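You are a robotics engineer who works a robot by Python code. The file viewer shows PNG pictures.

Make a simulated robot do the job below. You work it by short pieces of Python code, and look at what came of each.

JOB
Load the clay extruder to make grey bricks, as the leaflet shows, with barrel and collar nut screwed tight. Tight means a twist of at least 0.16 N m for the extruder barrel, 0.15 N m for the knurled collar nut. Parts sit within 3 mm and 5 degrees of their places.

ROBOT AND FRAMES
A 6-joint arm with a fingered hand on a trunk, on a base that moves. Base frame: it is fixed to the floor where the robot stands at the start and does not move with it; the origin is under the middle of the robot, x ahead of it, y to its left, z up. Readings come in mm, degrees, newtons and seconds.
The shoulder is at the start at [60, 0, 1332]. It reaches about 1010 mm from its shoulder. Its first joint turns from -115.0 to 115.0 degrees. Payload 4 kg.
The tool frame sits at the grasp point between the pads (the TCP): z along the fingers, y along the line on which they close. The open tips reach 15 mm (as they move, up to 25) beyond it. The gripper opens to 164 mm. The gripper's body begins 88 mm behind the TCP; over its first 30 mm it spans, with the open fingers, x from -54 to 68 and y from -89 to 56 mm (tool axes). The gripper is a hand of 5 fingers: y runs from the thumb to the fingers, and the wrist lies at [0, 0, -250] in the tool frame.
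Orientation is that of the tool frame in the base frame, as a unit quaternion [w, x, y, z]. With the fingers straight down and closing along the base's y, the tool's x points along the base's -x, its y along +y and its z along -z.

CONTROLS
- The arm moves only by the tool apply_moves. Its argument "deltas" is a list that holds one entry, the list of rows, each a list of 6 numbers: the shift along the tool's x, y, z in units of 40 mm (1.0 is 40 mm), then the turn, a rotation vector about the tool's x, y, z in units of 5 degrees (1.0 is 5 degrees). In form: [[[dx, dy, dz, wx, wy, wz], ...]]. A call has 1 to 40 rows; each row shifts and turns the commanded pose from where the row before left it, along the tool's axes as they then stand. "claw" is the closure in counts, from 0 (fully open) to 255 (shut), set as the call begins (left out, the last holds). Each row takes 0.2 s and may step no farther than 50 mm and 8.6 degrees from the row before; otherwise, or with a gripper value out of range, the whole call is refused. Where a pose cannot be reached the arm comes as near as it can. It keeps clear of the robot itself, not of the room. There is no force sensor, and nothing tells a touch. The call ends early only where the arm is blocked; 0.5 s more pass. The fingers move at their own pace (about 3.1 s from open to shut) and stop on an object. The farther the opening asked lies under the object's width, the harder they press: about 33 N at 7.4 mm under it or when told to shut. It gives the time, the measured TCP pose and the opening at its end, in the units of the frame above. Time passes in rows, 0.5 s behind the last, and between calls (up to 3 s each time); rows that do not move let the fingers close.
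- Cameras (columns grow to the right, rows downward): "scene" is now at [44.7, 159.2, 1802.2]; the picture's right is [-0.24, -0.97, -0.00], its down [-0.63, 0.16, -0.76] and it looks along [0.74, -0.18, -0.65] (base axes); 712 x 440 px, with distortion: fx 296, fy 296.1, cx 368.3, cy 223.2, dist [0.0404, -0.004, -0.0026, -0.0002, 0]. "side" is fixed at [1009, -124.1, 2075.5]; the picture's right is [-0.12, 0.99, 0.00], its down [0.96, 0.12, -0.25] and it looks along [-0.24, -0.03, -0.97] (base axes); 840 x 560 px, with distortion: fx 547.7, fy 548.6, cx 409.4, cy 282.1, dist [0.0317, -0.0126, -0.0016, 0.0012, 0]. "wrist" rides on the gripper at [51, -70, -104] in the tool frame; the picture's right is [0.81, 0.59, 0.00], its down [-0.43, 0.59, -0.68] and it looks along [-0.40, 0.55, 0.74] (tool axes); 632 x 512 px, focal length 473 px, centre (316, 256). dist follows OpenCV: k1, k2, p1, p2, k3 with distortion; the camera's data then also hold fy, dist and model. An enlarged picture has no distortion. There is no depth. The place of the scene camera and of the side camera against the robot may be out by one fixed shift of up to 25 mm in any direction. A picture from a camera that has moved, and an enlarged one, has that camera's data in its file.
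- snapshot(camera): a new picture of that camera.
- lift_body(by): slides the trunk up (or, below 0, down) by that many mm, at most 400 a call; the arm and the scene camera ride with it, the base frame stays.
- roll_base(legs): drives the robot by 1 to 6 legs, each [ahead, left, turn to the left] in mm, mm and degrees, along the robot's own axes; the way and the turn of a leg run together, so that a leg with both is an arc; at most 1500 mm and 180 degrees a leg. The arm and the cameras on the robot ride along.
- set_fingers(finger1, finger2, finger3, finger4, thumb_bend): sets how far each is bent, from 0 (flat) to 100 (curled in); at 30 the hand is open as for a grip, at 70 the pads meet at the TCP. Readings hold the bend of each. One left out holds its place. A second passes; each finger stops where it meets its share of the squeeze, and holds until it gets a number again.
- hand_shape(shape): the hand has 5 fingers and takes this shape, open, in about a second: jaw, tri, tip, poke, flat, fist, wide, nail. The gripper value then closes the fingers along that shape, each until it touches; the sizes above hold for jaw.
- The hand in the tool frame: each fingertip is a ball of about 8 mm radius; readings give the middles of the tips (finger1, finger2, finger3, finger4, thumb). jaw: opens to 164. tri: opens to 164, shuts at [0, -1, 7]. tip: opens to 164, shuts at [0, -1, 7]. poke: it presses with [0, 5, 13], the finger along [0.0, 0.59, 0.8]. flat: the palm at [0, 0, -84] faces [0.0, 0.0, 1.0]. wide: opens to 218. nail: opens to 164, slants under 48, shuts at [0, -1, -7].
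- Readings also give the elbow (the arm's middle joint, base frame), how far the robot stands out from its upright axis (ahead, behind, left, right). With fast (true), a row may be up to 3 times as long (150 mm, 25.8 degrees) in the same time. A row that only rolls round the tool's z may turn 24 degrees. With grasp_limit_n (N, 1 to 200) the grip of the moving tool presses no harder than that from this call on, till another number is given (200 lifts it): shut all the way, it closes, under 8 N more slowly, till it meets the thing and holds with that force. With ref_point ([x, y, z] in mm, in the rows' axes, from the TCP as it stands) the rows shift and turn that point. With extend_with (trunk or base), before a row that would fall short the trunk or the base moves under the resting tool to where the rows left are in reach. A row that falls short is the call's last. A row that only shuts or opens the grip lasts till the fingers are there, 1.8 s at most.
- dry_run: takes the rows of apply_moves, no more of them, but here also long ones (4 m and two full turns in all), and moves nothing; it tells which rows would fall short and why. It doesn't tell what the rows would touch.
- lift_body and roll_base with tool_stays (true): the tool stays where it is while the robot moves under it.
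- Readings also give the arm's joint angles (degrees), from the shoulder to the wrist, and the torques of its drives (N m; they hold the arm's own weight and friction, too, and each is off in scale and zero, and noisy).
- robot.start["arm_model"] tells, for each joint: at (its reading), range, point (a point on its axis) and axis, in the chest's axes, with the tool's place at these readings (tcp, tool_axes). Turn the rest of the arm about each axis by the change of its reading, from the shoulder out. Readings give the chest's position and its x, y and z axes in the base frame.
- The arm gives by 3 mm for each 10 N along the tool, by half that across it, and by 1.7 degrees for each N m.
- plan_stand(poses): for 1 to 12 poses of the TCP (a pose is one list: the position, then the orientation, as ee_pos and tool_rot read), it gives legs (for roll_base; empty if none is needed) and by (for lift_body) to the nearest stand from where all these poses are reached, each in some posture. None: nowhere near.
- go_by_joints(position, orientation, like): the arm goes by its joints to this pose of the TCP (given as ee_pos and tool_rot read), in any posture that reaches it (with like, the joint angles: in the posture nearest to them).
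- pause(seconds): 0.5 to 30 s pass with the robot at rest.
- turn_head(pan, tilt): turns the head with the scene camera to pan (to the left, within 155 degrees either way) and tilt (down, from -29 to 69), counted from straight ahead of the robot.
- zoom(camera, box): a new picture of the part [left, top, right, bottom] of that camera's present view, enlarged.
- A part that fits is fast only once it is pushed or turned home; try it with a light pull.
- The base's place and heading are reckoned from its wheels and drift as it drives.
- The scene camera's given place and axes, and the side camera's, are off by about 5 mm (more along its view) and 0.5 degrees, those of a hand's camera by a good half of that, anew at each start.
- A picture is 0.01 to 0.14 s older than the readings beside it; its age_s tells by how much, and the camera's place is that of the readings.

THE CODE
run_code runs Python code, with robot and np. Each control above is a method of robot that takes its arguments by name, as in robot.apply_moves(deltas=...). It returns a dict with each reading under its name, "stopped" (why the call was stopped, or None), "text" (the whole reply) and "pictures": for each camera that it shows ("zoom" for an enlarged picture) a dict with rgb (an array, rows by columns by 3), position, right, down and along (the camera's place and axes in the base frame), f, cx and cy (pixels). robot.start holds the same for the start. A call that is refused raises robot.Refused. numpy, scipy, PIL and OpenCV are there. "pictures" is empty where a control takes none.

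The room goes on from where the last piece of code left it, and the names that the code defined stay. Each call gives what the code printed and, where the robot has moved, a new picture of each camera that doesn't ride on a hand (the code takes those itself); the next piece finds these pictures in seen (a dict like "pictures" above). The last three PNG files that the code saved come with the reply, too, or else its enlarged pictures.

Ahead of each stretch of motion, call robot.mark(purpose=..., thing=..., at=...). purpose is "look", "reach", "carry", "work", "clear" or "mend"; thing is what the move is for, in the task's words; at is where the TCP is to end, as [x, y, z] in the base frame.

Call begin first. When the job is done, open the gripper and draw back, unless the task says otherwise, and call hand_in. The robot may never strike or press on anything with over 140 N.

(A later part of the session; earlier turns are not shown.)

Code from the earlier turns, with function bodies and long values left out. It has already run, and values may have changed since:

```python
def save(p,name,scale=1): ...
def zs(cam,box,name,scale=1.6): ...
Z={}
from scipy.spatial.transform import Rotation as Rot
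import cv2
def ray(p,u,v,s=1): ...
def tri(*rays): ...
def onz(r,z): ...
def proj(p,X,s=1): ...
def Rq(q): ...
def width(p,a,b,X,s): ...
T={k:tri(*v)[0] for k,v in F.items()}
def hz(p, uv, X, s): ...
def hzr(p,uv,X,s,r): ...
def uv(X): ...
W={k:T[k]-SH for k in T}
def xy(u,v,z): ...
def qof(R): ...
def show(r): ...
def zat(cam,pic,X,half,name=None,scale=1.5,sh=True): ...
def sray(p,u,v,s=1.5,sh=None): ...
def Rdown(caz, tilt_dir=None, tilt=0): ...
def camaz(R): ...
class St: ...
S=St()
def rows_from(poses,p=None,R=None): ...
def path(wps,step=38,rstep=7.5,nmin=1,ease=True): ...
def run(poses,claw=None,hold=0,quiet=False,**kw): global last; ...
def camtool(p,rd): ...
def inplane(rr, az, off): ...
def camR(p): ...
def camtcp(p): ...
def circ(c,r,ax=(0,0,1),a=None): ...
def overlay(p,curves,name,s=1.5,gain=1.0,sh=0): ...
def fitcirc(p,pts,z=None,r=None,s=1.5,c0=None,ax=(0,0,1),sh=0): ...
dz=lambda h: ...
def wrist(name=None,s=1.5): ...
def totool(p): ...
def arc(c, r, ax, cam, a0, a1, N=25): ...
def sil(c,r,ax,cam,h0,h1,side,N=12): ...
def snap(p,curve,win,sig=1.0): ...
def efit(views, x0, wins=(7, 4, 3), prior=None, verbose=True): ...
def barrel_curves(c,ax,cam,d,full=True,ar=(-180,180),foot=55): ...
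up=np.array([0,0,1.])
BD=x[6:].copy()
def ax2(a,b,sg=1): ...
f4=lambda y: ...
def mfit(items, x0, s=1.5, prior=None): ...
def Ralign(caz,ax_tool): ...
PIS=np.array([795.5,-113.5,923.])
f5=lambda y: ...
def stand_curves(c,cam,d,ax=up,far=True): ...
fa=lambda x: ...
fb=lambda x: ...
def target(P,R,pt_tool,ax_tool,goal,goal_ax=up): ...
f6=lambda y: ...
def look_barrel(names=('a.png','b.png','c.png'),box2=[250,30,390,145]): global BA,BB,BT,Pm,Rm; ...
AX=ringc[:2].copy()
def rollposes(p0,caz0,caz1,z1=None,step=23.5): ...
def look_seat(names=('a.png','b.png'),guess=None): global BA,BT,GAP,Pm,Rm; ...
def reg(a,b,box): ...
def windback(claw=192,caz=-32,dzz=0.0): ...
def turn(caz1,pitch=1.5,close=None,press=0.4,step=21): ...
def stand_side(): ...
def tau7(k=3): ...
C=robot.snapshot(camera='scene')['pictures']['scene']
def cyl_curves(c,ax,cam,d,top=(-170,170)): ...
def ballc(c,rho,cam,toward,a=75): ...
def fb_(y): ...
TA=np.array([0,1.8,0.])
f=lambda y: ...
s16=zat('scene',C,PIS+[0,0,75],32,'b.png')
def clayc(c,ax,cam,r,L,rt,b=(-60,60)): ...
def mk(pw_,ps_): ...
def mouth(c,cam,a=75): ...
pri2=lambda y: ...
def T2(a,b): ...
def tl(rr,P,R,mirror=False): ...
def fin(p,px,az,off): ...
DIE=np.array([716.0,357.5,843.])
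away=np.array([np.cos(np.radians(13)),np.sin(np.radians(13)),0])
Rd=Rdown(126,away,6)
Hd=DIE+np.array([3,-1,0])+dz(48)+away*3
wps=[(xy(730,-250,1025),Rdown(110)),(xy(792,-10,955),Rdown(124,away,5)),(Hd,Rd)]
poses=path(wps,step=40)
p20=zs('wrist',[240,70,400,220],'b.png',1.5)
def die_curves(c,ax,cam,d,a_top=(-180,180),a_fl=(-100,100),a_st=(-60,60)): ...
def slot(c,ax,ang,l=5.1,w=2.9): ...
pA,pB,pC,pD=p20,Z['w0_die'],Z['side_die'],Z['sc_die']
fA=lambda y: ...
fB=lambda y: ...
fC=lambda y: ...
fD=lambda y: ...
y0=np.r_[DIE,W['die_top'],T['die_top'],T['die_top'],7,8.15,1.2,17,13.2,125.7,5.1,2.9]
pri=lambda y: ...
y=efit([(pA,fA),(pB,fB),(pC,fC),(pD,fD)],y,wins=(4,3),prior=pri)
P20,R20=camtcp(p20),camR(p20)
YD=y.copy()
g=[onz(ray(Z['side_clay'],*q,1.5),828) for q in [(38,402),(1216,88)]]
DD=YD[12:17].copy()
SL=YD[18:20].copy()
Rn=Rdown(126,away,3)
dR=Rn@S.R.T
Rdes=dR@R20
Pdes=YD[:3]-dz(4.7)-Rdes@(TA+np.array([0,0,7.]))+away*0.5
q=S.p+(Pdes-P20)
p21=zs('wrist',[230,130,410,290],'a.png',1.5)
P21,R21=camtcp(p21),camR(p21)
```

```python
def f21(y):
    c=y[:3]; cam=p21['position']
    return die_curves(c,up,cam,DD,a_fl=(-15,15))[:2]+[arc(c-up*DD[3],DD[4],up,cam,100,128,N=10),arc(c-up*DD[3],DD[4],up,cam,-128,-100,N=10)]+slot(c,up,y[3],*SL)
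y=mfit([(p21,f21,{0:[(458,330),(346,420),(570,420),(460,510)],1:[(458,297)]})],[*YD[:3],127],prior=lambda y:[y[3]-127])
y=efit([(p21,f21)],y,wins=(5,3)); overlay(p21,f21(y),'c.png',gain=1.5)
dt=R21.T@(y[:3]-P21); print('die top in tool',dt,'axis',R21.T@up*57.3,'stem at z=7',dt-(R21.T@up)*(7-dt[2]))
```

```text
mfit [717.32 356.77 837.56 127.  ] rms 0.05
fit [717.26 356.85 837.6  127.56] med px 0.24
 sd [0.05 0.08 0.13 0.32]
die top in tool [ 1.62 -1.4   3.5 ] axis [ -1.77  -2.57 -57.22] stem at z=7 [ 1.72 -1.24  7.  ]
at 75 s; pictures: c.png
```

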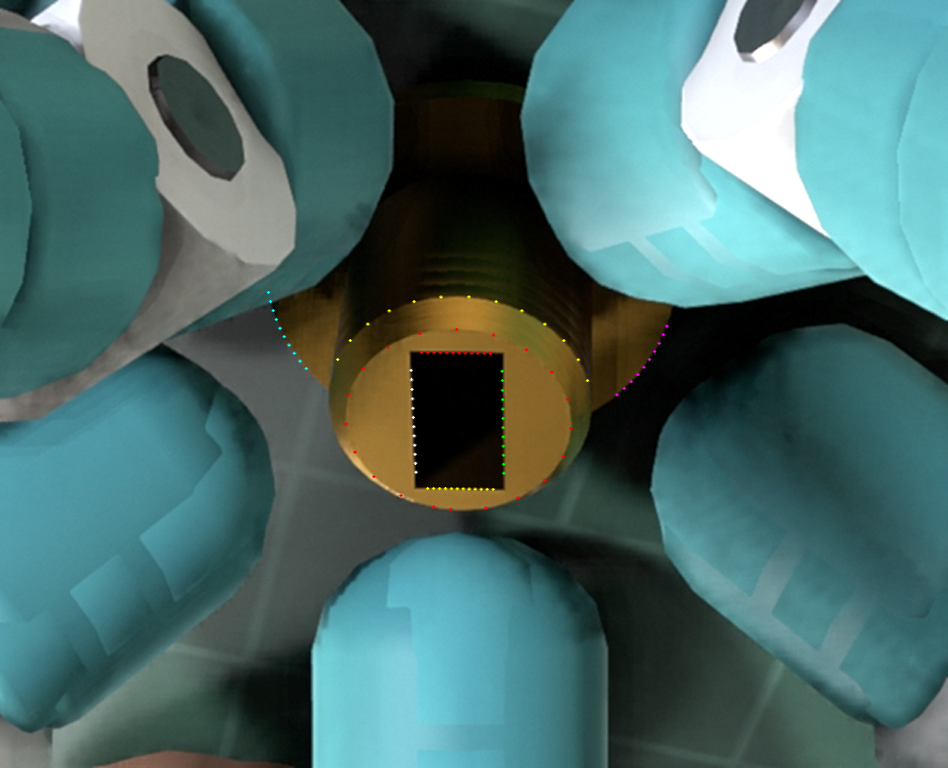

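```python
q=S.p+R21@np.array([1.6,-2.8,1.5])
r=run([(S.p+(q-S.p)*.6,S.R),(q,S.R)])
p22=zs('wrist',[230,130,410,290],'a.png',1.5); P22,R22=camtcp(p22),camR(p22)
def fdie(p):
    def f(y):
        c=y[:3]; cam=p['position']
        return die_curves(c,up,cam,DD,a_fl=(-15,15))[:2]+[arc(c-up*DD[3],DD[4],up,cam,100,128,N=10),arc(c-up*DD[3],DD[4],up,cam,-128,-100,N=10)]+slot(c,up,y[3],*SL)
    return f
def slotcentre(p):
    g=np.asarray(p['rgb']).astype(float); m=((g[...,0]>70)&(g[...,0]>1.2*g[...,1])&(g[...,1]>1.4*g[...,2])).astype(np.uint8)
    cs,hi=cv2.findContours(m,cv2.RETR_CCOMP,cv2.CHAIN_APPROX_NONE)
    hs=[c for c,h in zip(cs,hi[0]) if h[3]>=0]; c=max(hs,key=cv2.contourArea); return np.array(cv2.minAreaRect(c)[0])
u_=slotcentre(p22); print(u_*1.5)
o,d=ray(p22,*u_); c0=o+d*np.linalg.norm(P22+R22@[0,1.6,2]-o)
y=efit([(p22,fdie(p22))],[*c0,127.5],wins=(6,4,3)); overlay(p22,fdie(p22)(y),'a.png',gain=1.5)
dt=R22.T@(y[:3]-P22); print('die top in tool',dt,'stem at z=7',dt-(R22.T@up)*(7-dt[2]))
e=dt-(R22.T@up)*(7-dt[2])-TA
if np.linalg.norm(e[:2])<1.6 and 0.8<dt[2]<3.2:
    r=run([(S.p+R22@np.r_[e[:2]*.7,0],S.R)],claw=255,hold=4,grasp_limit_n=7)
    p23=zs('wrist',[230,130,410,290],'b.png',1.5)
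```

```text
rows 2 stopped None t 75.9 pos [714.2 359.4 839.5] err [-5.01  1.36 -1.08] roterr [-0.34  0.03  0.02] gap 26.6
  q [-41.2, 79.8, 0.0, 56.2, 3.2, 45.9, 80.1] tau [0.44, -39.07, -0.32, -6.34, 0.11, -0.05, 0.01]
  tips [[21.0, -7.5, 7.5], [12.6, 16.3, 6.3], [-12.3, 17.1, 6.3], [-20.2, -6.9, 5.8], [0.3, -21.2, 6.0]] bend [64.0, 64.0, 64.0, 64.0, 64.0]
[461.86 486.74]
fit [718.14 359.41 837.5  127.01] med px 0.24
 sd [0.06 0.09 0.13 0.37]
die top in tool [-0.24  1.72  1.54] stem at z=7 [-0.08  1.96  6.99]
rows 5 stopped None t 77.5 pos [715.  359.8 841.4] err [-4.3   1.85  0.82] roterr [-0.11 -0.09 -0.05] gap 10.7
  q [-41.3, 79.6, 0.0, 56.4, 3.1, 45.9, 80.2] tau [0.51, -35.18, -0.5, -4.98, 0.13, 0.08, -0.07]
  tips [[13.4, -4.1, 6.7], [8.0, 12.0, 6.8], [-9.0, 12.8, 6.5], [-14.9, -4.4, 6.6], [-0.5, -13.1, 7.3]] bend [67.0, 67.0, 66.0, 66.0, 67.0]
at 78 s; pictures: scene, side, a.png, b.png
```

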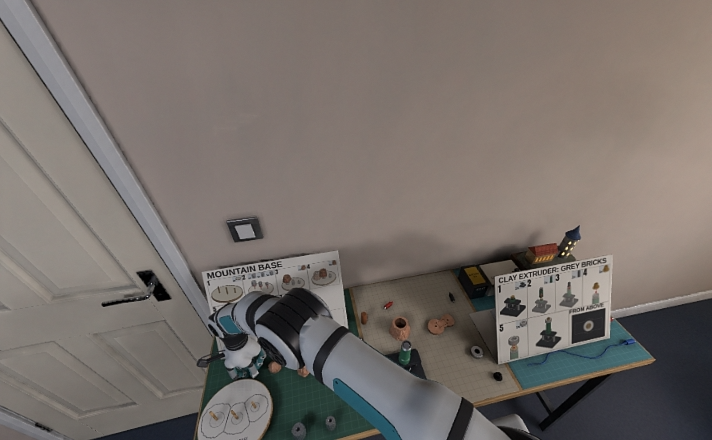

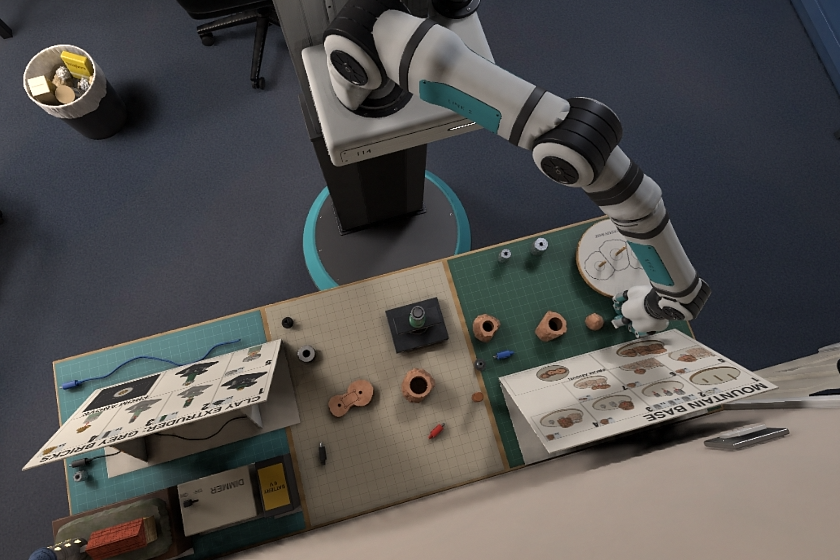

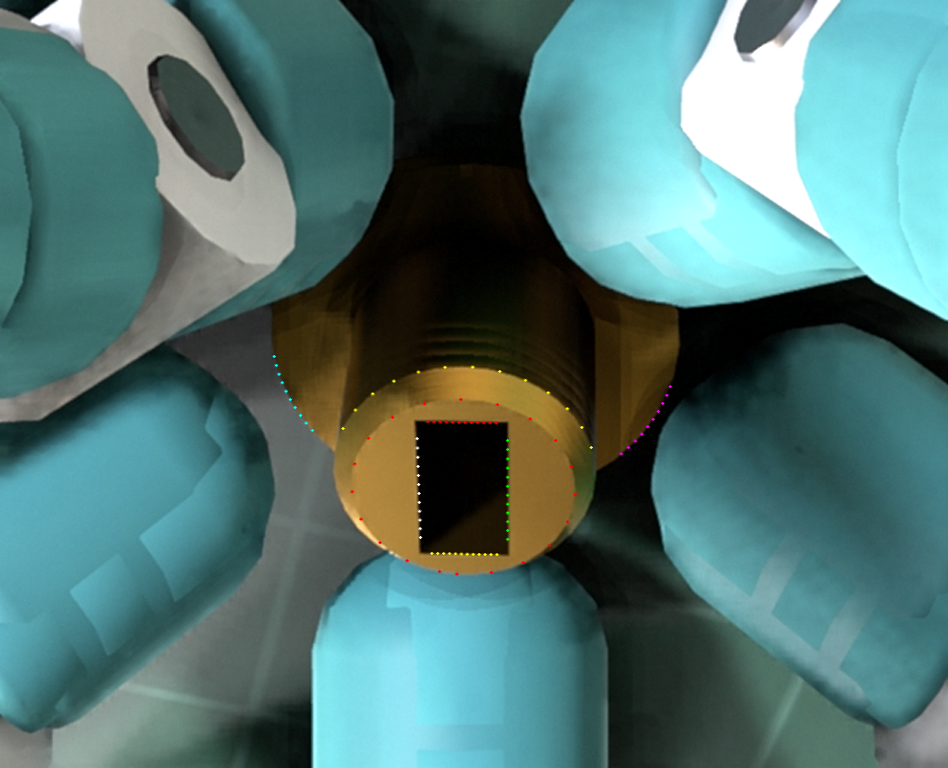

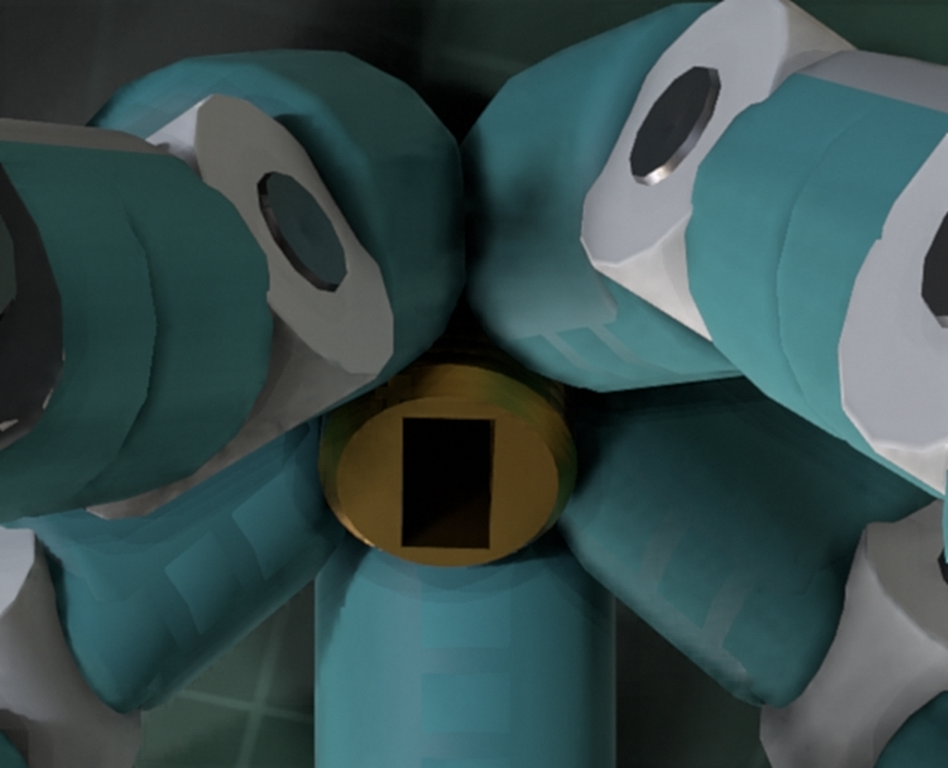

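```python
def fdie2(p):
    def f(y):
        c=y[:3]; cam=p['position']; a=ax2(y[4],y[5]); a/=np.linalg.norm(a)
        return [arc(c,DD[0],a,cam,-180,180,N=60),arc(c-a*DD[2],DD[1],a,cam,-110,110,N=40)]+slot(c,a,y[3],*SL)
    return f
def fitdie(p,name,tilt0=(0,0),w=0.7,ang=None):
    P,R=camtcp(p),camR(p)
    u_=slotcentre(p); o,d=ray(p,*u_); c0=o+d*np.linalg.norm(P+R@[0,1.6,2.5]-o)
    y=efit([(p,fdie2(p))],[*c0,camaz(R)+1 if ang is None else ang,*tilt0],wins=(5,3,3),prior=lambda y:[(y[4]-tilt0[0])*w,(y[5]-tilt0[1])*w]); overlay(p,fdie2(p)(y),name,gain=2)
    a=ax2(y[4],y[5]); a/=np.linalg.norm(a)
    return y,R.T@(y[:3]-P),R.T@a
y,DT,DA=fitdie(p23,'c.png'); print(DT,DA*57.3)
p0=S.p.copy()
DA0=camR(p23).T@up
Rp=Ralign(126-(y[3]-112.4),(DA+DA0)/2)
H=np.r_[AX+np.array([-0.5,0]),978.5+68]
robot.mark(purpose='carry',thing='brass die',at=[795.5,-114,999])
wps=[(p0+dz(28)+away*3,S.R),(xy(795,20,945),S.R),(xy(725,-280,1045),Rp),(H,Rp)]
poses=path(wps,step=38)
for q,_ in poses: print(uv(q))
r=run(poses)
p24=robot.zoom(camera='wrist',box=[230,130,410,290])['pictures']['zoom']
y,DT,DA=fitdie(p24,'c.png'); print(DT,DA*57.3)
p24b=zs('wrist',[220,20,420,290],'a.png',1.5); s24=zat('scene',C,PIS+[0,0,75],32,'b.png')
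```

```text
fit [715.93 359.27 837.76 124.45   1.96  -0.1 ] med px 0.25
 sd [0.08 0.12 0.18 0.34 0.26 0.25]
[-1.38  1.6   2.67] [ -1.    -0.59 -57.29]
[803.64  57.03 860.29]
[803.52  49.43 899.44]
[797.41  28.82 935.28]
[791.5    5.77 956.82]
[784.73 -22.59 975.37]
[776.93 -55.93 992.4 ]
[ 768.35  -93.02 1007.59]
[ 759.23 -132.67 1020.63]
[ 749.79 -173.65 1031.21]
[ 740.29 -214.76 1039.02]
[ 730.95 -254.78 1043.73]
[ 721.97 -292.74 1045.25]
[ 712.93 -330.52 1045.89]
[ 703.72 -368.74 1046.33]
[ 697.2  -395.67 1046.48]
[ 693.93 -409.18 1046.5 ]
rows 16 stopped None t 81.2 pos [ 794.9 -113.4 1046.4] err [-2.54  0.88 -0.1 ] roterr [0.21 0.09 0.23] gap 10.7
  q [4.1, 22.5, 0.0, 131.7, 1.2, 27.6, 47.8] tau [0.33, -22.13, -0.46, -4.49, 0.05, 0.05, -0.02]
  tips [[13.4, -4.1, 6.7], [8.0, 12.0, 6.8], [-9.0, 12.8, 6.5], [-14.9, -4.4, 6.6], [-0.2, -12.6, 5.5]] bend [67.0, 67.0, 66.0, 66.0, 67.0]
fit [ 796.85 -113.27 1042.27  112.17    3.12   -1.  ] med px 0.29
 sd [0.06 0.15 0.2  0.37 0.29 0.23]
[-1.13  2.21  2.37] [ -0.34   1.49 -57.28]
at 81 s; pictures: scene, side, c.png, a.png, b.png
```

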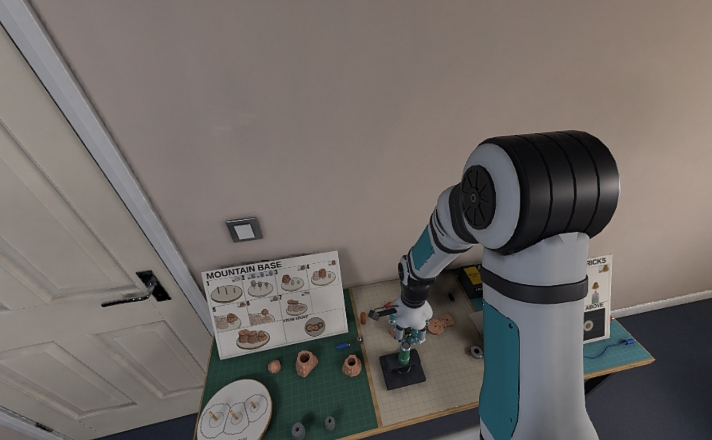

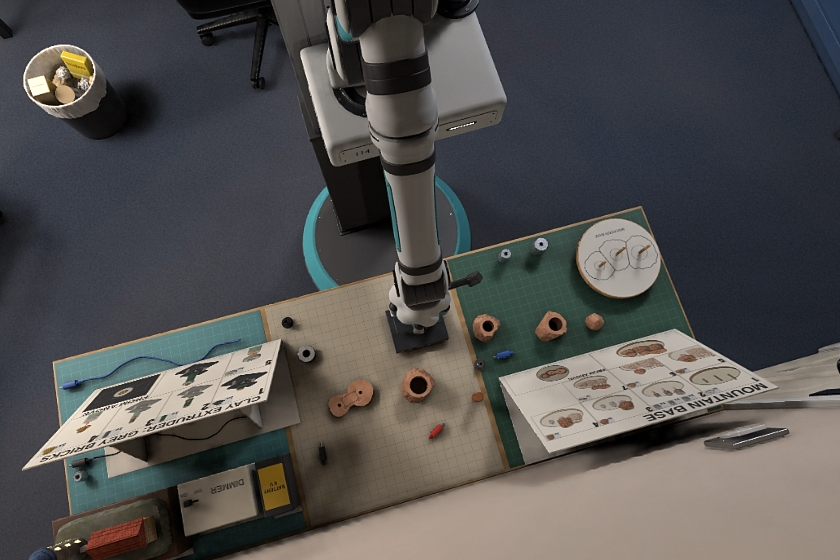

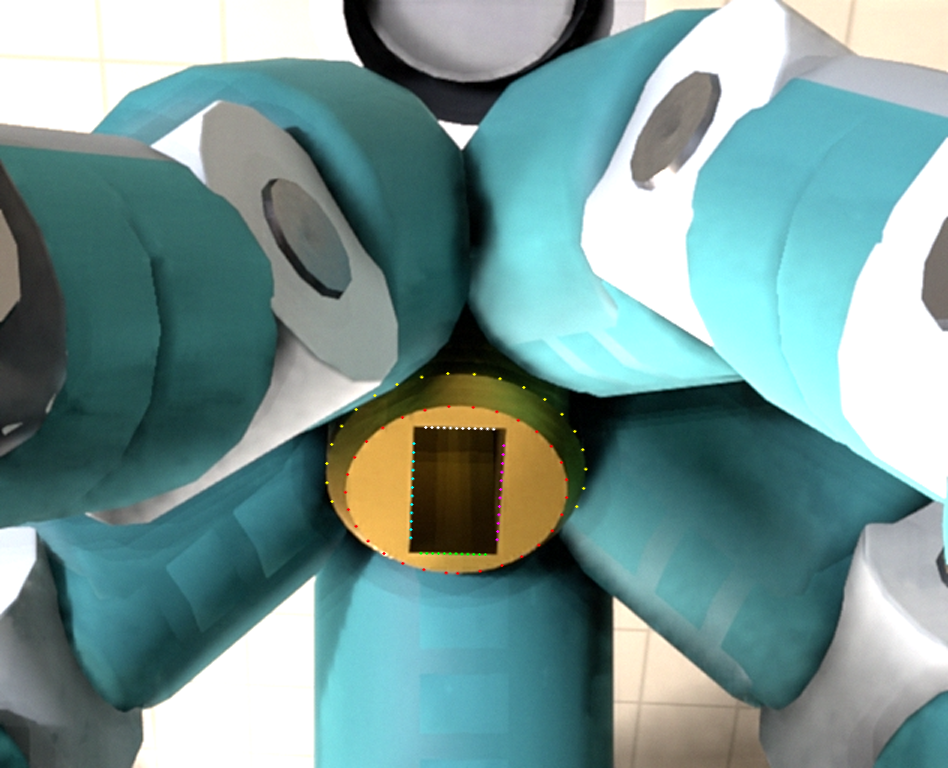

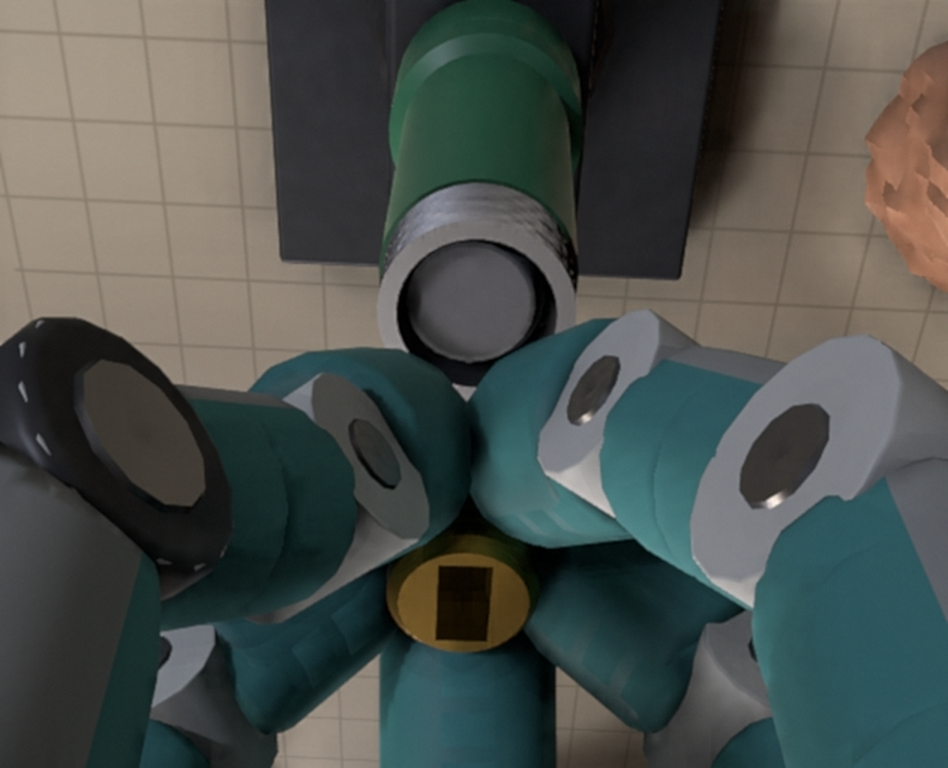

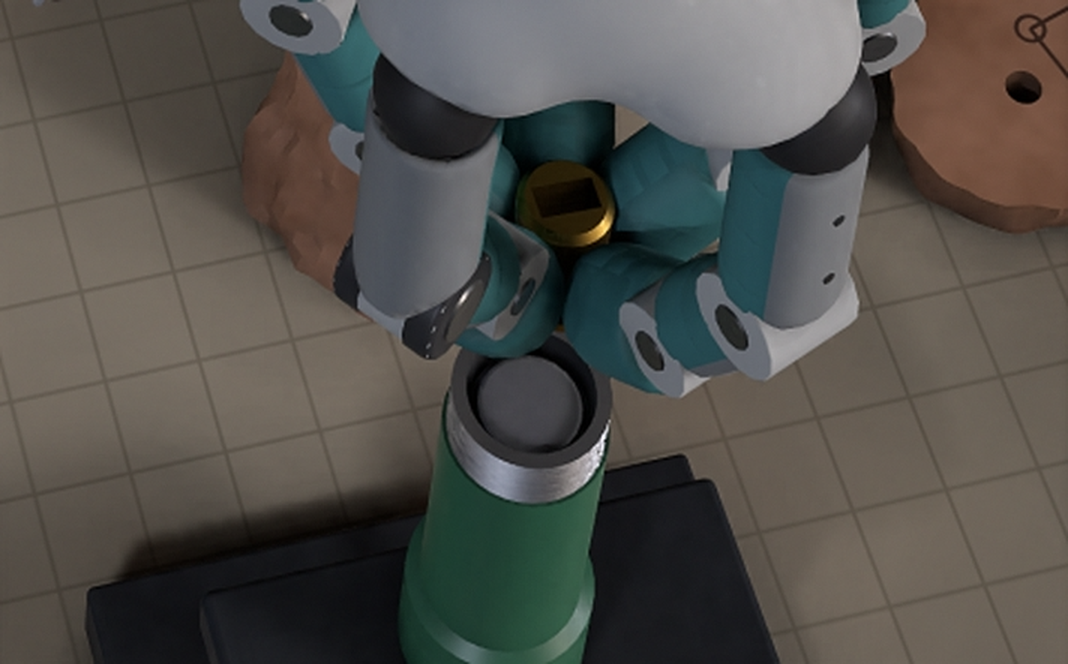

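```python
def mouth(c,cam,a=100):
    return [arc(c,BD[0],up,cam,-a,a,N=40),arc(c,BD[1],up,cam,-a,a,N=40),arc(c-up*BD[2],BD[0],up,cam,-55,55)]
def diec(c,a,ang,cam,k=110):
    a=a/np.linalg.norm(a); return [arc(c,DD[0],a,cam,-180,180,N=60),arc(c-a*DD[2],DD[1],a,cam,-k,k,N=40)]+slot(c,a,ang,*SL)
s24=robot.zoom(camera='scene',box=[386,328,426,364])['pictures']['zoom']
fw1=lambda y:mouth(y[0:3],p24b['position'])+[arc(y[0:3]-up*BD[3],17,up,p24b['position'],-55,55)]
fw2=lambda y:diec(y[3:6],ax2(y[6],y[7]),y[11],p24['position'])
fs=lambda y:mouth(y[0:3]+y[8:11],s24['position'])+diec(y[3:6]+y[8:11],ax2(y[6],y[7]),y[11],s24['position'],k=70)
P24,R24=camtcp(p24),camR(p24)
yy=mfit([(p24b,fw1,{0:[(477,220),(377,312),(577,312)],1:[(477,240),(397,312),(556,312)],2:[(478,183)]})],[795.5,-113.5,978.5])
y0=np.r_[yy,y[:3],y[4],y[5],0,0,0,y[3]]
# scene shift from the mouth in the earlier scene picture
sh=mfit([(s16,lambda s_:mouth(yy+s_,s16['position']),{0:[(451,385),(611,395),(530,468)],1:[(467,388),(595,395),(530,453)],2:[(527,503)]})],[2,-20,8],prior=lambda s_:[(s_[2]-9)*5])
y0[8:11]=sh
y=efit([(p24b,fw1),(p24,fw2),(s24,fs)],y0,wins=(6,4,3),prior=lambda y:[(y[10]-9)*1])
a=ax2(y[6],y[7]);a/=np.linalg.norm(a)
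overlay(p24b,fw1(y),'a.png',gain=1.4);overlay(s24,fs(y)+[arc(y[3:6]+y[8:11]-a*DD[3],DD[4],a,s24['position'],-40,40)],'b.png',gain=2)
print('die top - mouth',y[3:6]-y[:3],'die bottom - mouth',y[3:6]-a*20.5-y[:3]); Y24=y.copy()
```

```text
mfit [ 796.62 -113.16  979.84] rms 0.6
mfit [  0.61 -21.49   8.99] rms 0.34
fit [ 796.56 -113.33  979.28  797.04 -113.71 1041.68    3.02   -0.56   -1.14  -21.14   13.03  112.01] med px 0.24
 sd [0.04 0.08 0.22 0.04 0.09 0.12 0.26 0.19 0.54 0.06 0.93 0.39]
die top - mouth [ 0.47 -0.37 62.4 ] die bottom - mouth [-0.61 -0.17 41.93]
at 81 s; pictures: a.png, b.png
```

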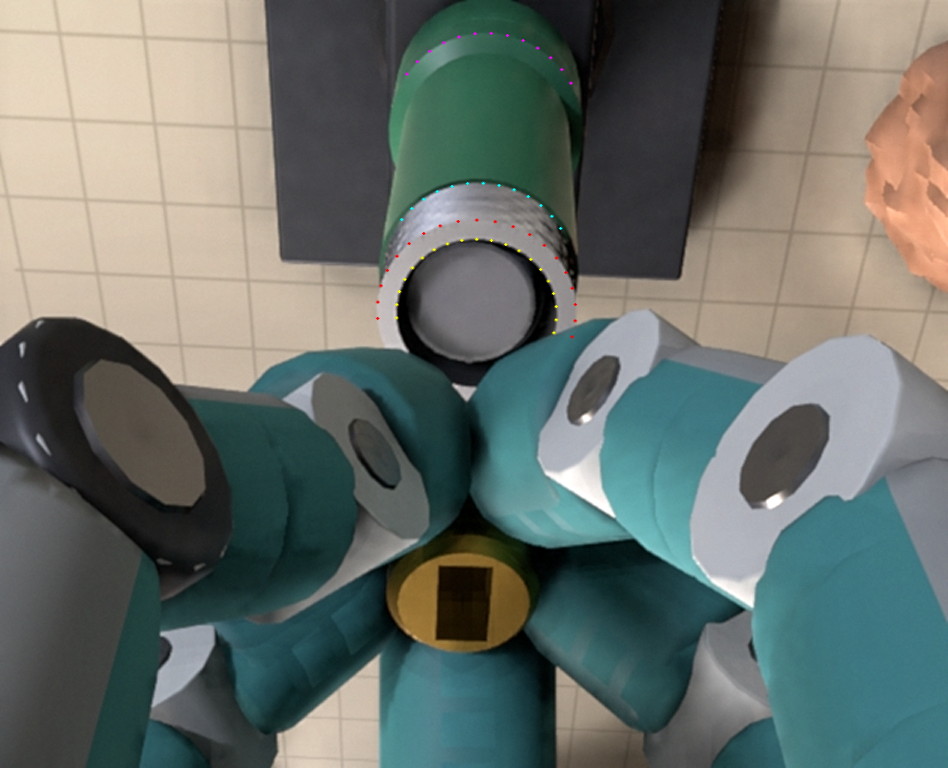

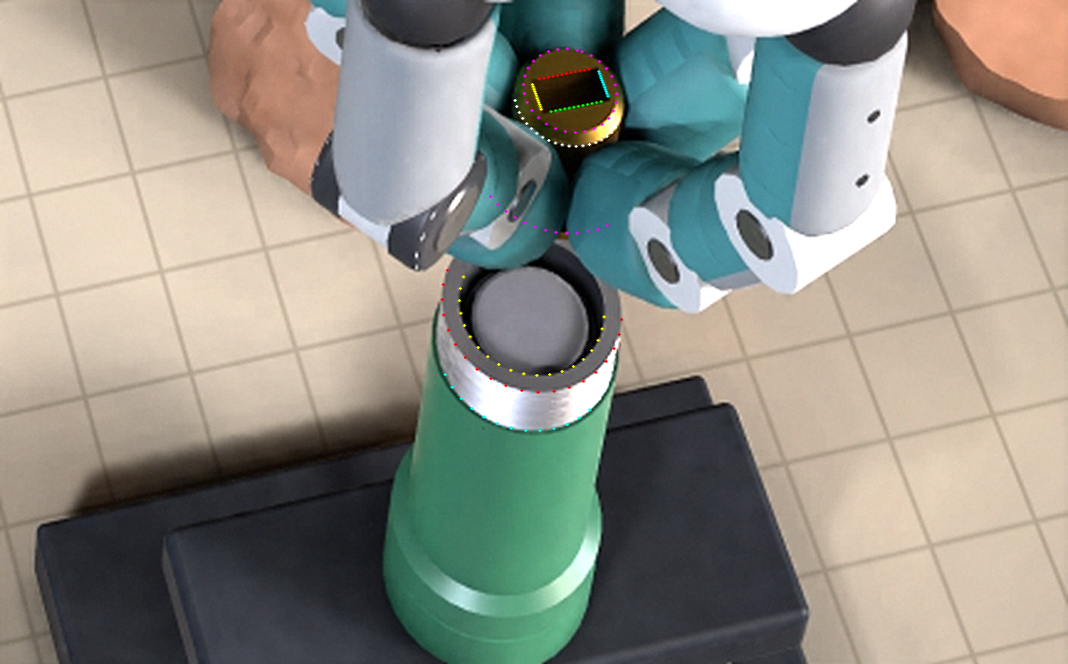

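```python
DT=R24.T@(Y24[3:6]-P24); DA=R24.T@a; DB=DT-DA*21
q,Q=target(P24,R24,DB,DA,Y24[:3]+dz(3))
Q=Rot.from_euler('z',0.4,degrees=True).as_matrix()@Q
r=run(path([(q,Q)],step=11))
def look_die(first_shift=None):
    global Y24,Pm,Rm
    pw1=robot.zoom(camera='wrist',box=[220,20,420,290])['pictures']['zoom']; pw2=robot.zoom(camera='wrist',box=[230,130,410,290])['pictures']['zoom']
    ps_=robot.zoom(camera='scene',box=[386,328,426,364])['pictures']['zoom']
    Pm,Rm=camtcp(pw1),camR(pw1)
    cam=pw1['position']
    fw1=lambda y:[arc(y[0:3]-up*BD[2],BD[0],up,cam,-25,25),arc(y[0:3]-up*BD[3],17,up,cam,-60,60),arc(y[0:3]-up*BD[5],14.1,up,cam,-45,45),sil(y[0:3],14.1,up,cam,-38,-55,1),sil(y[0:3],14.1,up,cam,-38,-55,-1)]
    fw2=lambda y:diec(y[3:6],ax2(y[6],y[7]),y[11],pw2['position'])
    cs=ps_['position']
    fs=lambda y:[arc(y[0:3]+y[8:11]-up*BD[3],17,up,cs,-60,60),arc(y[0:3]+y[8:11]-up*BD[5],14.1,up,cs,-45,45),sil(y[0:3]+y[8:11],14.1,up,cs,-35,-58,1),sil(y[0:3]+y[8:11],14.1,up,cs,-35,-58,-1)]+diec(y[3:6]+y[8:11],ax2(y[6],y[7]),y[11],cs,k=70)
    y0=Y24.copy(); y0[3:6]=Pm+Rm@DT; y0[6:8]=(Rm@DA)[:2]*57.3
    # coarse search for the barrel in the wrist picture, then the shift of the head camera
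    yb=efit([(pw1,lambda b:fw1(np.r_[b,y0[3:]]))],y0[:3],wins=(12,8,4),prior=lambda b:[(b[2]-y0[2])*2],verbose=False)
    y0[8:11]+=y0[:3]-yb; y0[:3]=yb
    y=efit([(pw1,fw1),(pw2,fw2),(ps_,fs)],y0,wins=(6,4,3),prior=lambda y:[(y[10]-y0[10])*1])
    a=ax2(y[6],y[7]);a/=np.linalg.norm(a)
    overlay(pw1,fw1(y),'a.png',gain=1.4);overlay(ps_,fs(y),'b.png',gain=2)
    print('die top - mouth',y[3:6]-y[:3],'die bottom - mouth',y[3:6]-a*21-y[:3],'die in tool',Rm.T@(y[3:6]-Pm),Rm.T@a*57.3); Y24=y.copy()
    return y[3:6]-a*21-y[:3]
off=look_die()
```

```text
rows 5 stopped None t 82.6 pos [ 792.8 -112.8 1007.9] err [-4.01  1.08 -0.09] roterr [ 0.14 -0.16  0.01] gap 10.7
  q [2.8, 27.4, 0.0, 133.3, -3.8, 18.4, 53.6] tau [0.19, -22.23, -0.31, -3.2, 0.06, -0.18, 0.02]
  tips [[13.4, -4.1, 6.7], [8.0, 12.0, 6.8], [-9.0, 12.8, 6.5], [-14.9, -4.4, 6.6], [-0.2, -12.6, 5.5]] bend [67.0, 67.0, 66.0, 66.0, 67.0]
fit [ 795.25 -112.27  980.29  793.55 -113.11 1005.38    0.26   -0.53   -2.43  -21.83   17.26  111.82] med px 0.27
 sd [0.06 0.09 0.21 0.05 0.1  0.12 0.26 0.2  0.5  0.08 0.92 0.33]
die top - mouth [-1.71 -0.84 25.09] die bottom - mouth [-1.8  -0.64  4.09] die in tool [-1.02  2.11  2.17] [ -0.29   1.89 -57.27]
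at 83 s; pictures: scene, side, a.png, b.png
```

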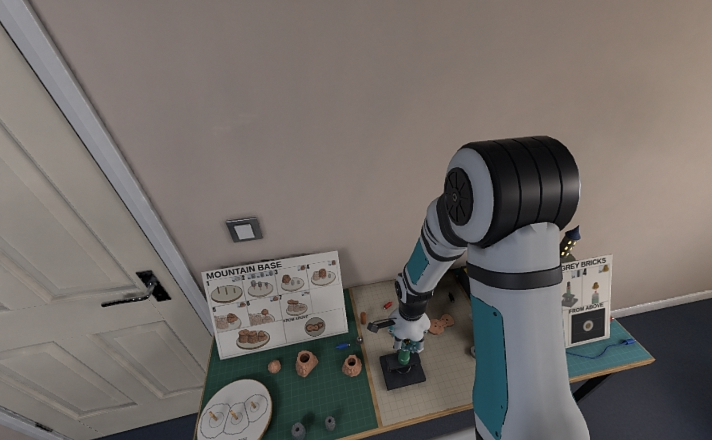

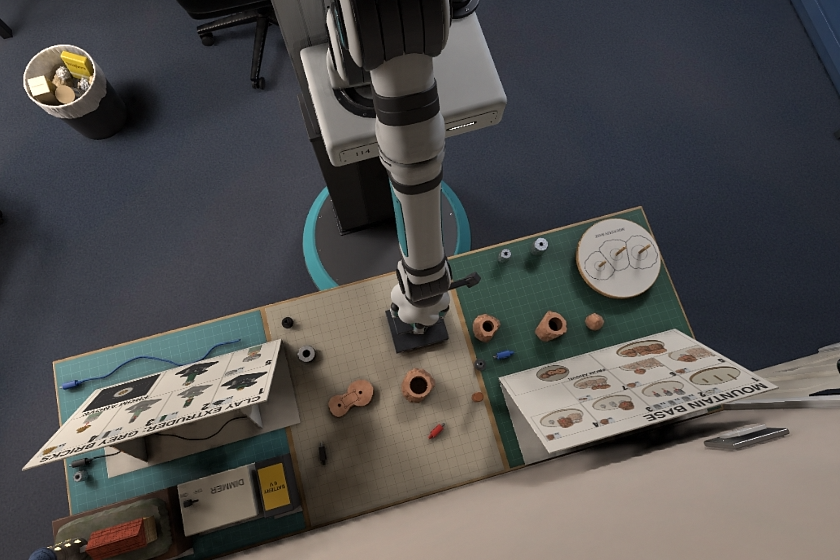

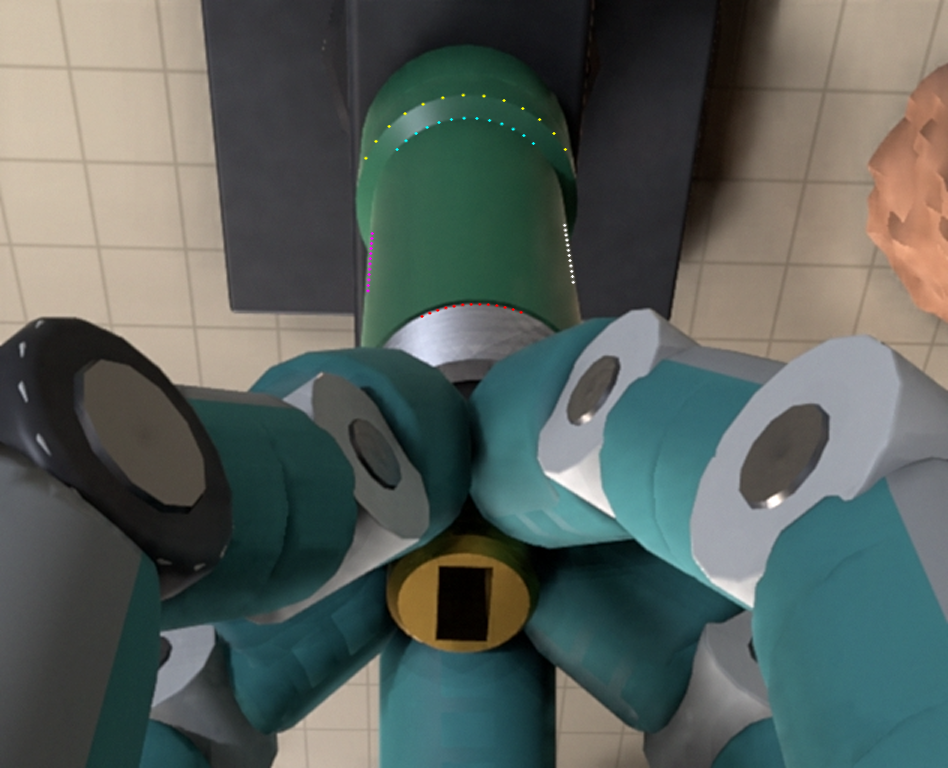

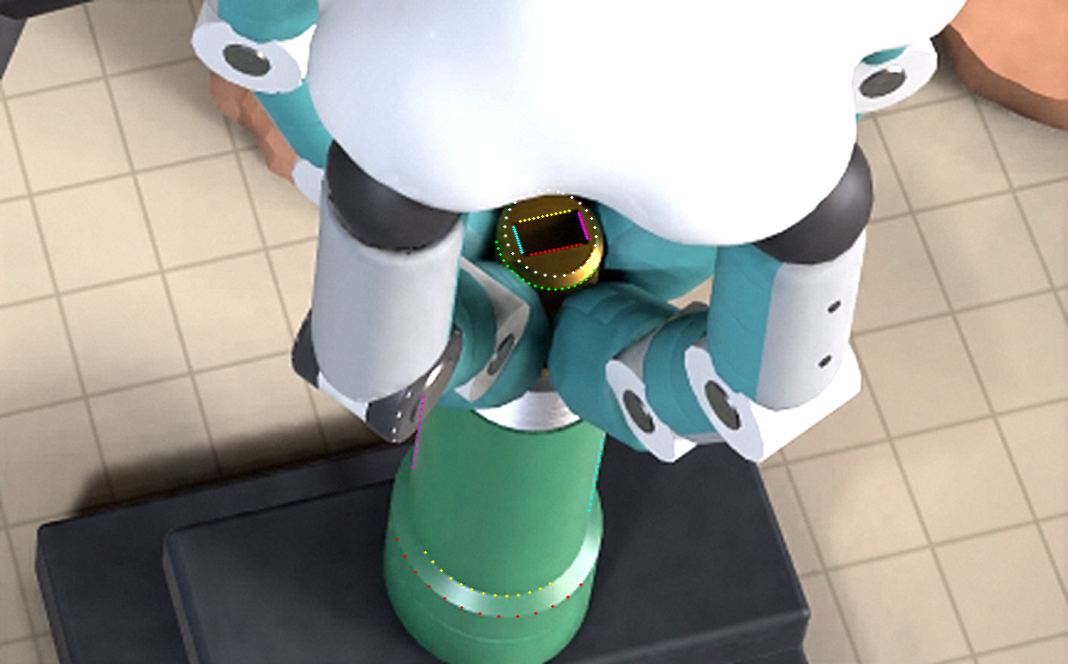

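```python
q=S.p-np.r_[off[:2],2.5]
r=run([((S.p+q)/2,S.R),(q,S.R)])
off=look_die()
```

```text
rows 2 stopped None t 83.4 pos [ 793.8 -113.  1005.7] err [-4.82  0.24  0.21] roterr [ 0.14 -0.16  0.01] gap 10.7
  q [2.9, 28.0, 0.0, 132.9, -3.8, 18.2, 53.6] tau [0.59, -22.37, -0.41, -3.41, 0.04, -0.16, 0.02]
  tips [[13.4, -4.1, 6.7], [8.0, 12.0, 6.8], [-9.0, 12.8, 6.5], [-14.9, -4.4, 6.6], [-0.2, -12.6, 5.5]] bend [67.0, 67.0, 66.0, 66.0, 67.0]
fit [ 795.57 -113.57  979.04  795.56 -113.95 1001.57    0.24   -0.32   -2.86  -20.52   18.67  111.73] med px 0.25
 sd [0.05 0.07 0.18 0.04 0.09 0.11 0.27 0.19 0.32 0.07 0.58 0.35]
die top - mouth [-0.02 -0.37 22.53] die bottom - mouth [-0.11 -0.26  1.53] die in tool [-1.14  2.28  2.42] [ -0.18   1.83 -57.27]
at 83 s; pictures: scene, side, a.png, b.png
```

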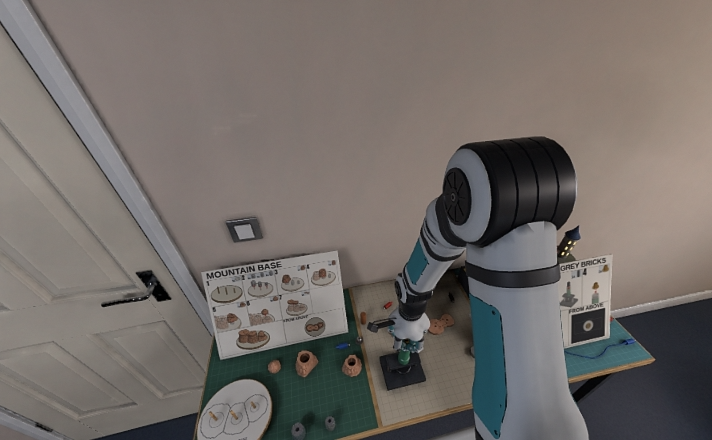

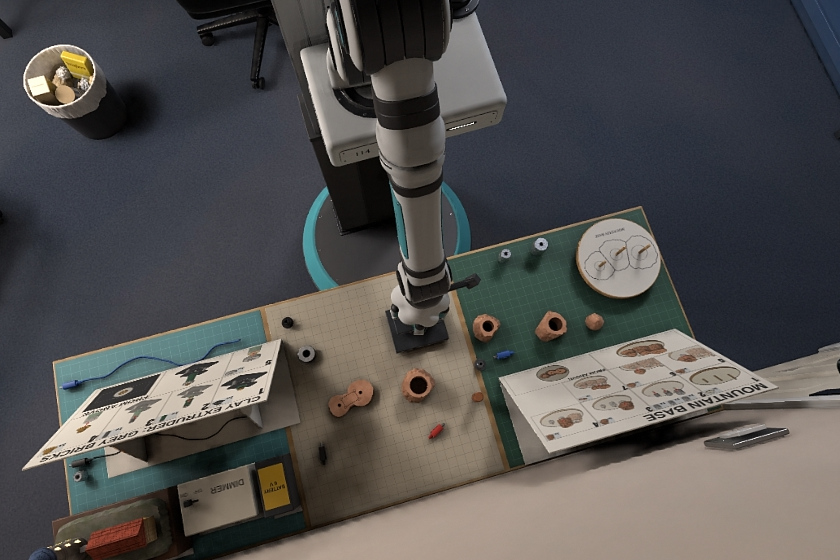

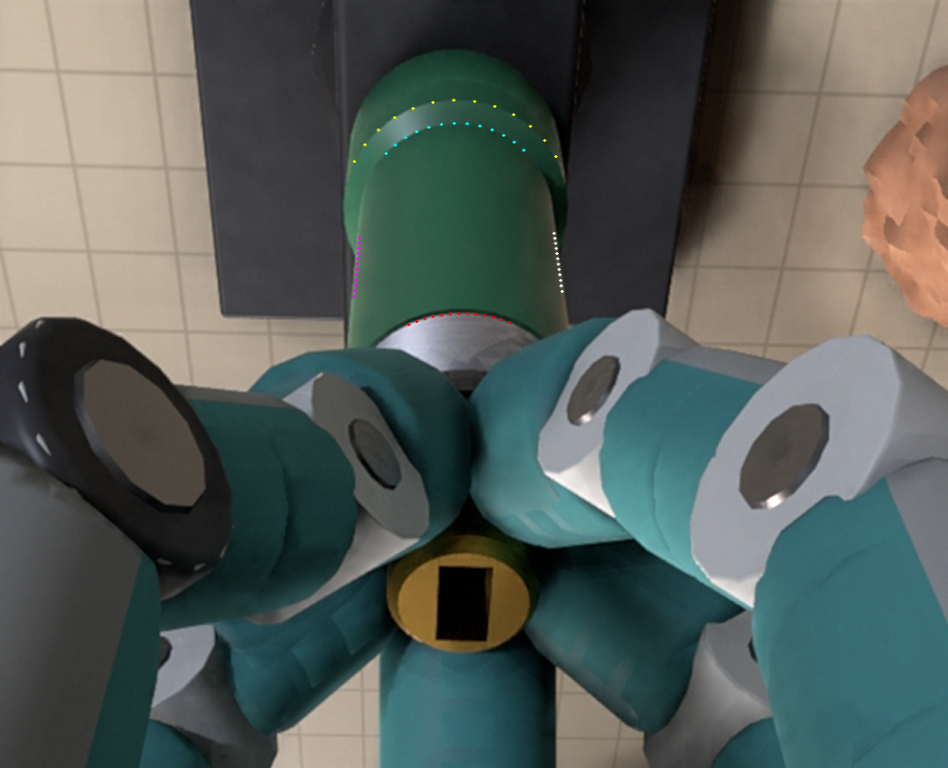

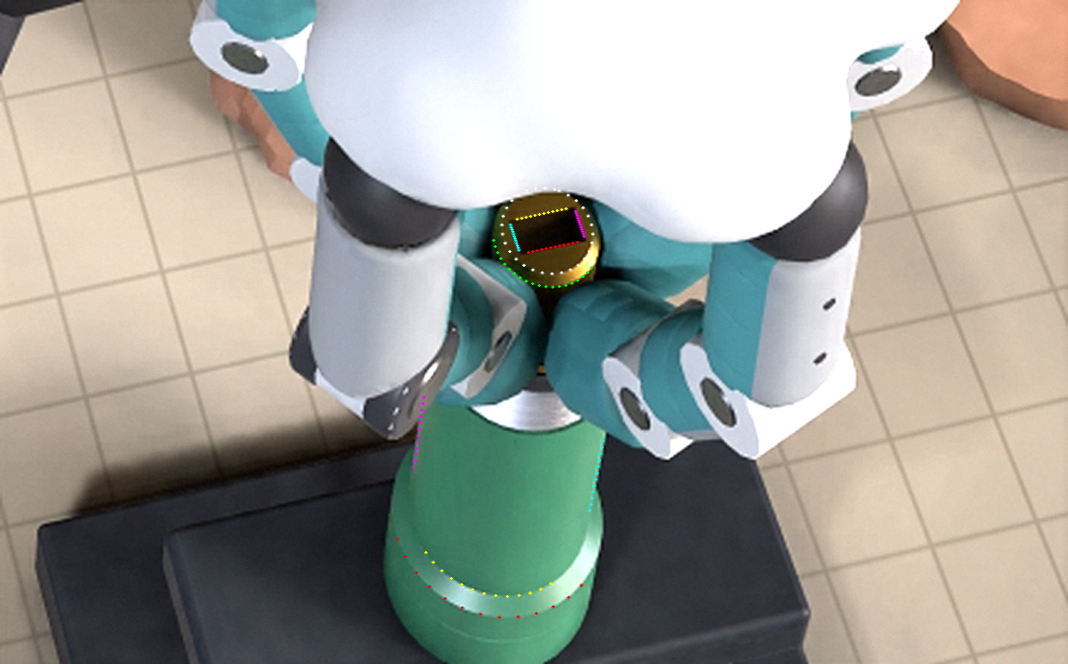

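```python
q=S.p+np.array([0.1,0.25,0])
r=run([(q-dz(h),S.R) for h in (1.5,3,4.5,5.9)])
off=look_die()
```

```text
rows 4 stopped None t 84.4 pos [ 795.2 -112.5 1000.1] err [-3.52  0.49  0.51] roterr [ 0.14 -0.16  0.01] gap 10.7
  q [2.9, 28.9, 0.0, 132.6, -4.0, 17.6, 53.8] tau [0.24, -22.94, -0.54, -3.46, 0.07, -0.18, 0.02]
  tips [[13.4, -4.1, 6.7], [8.0, 12.0, 6.8], [-9.0, 12.8, 6.5], [-14.9, -4.4, 6.6], [-0.2, -12.6, 5.5]] bend [67.0, 67.0, 66.0, 66.0, 67.0]
fit [ 795.57 -114.27  980.3   796.05 -114.65  997.63    0.45   -0.33   -2.62  -19.9    17.16  111.63] med px 0.26
 sd [0.05 0.08 0.19 0.04 0.09 0.12 0.27 0.19 0.41 0.08 0.77 0.33]
die top - mouth [ 0.48 -0.38 17.33] die bottom - mouth [ 0.32 -0.26 -3.67] die in tool [-1.09  2.21  2.3 ] [ -0.14   1.93 -57.27]
at 84 s; pictures: scene, side, a.png, b.png
```

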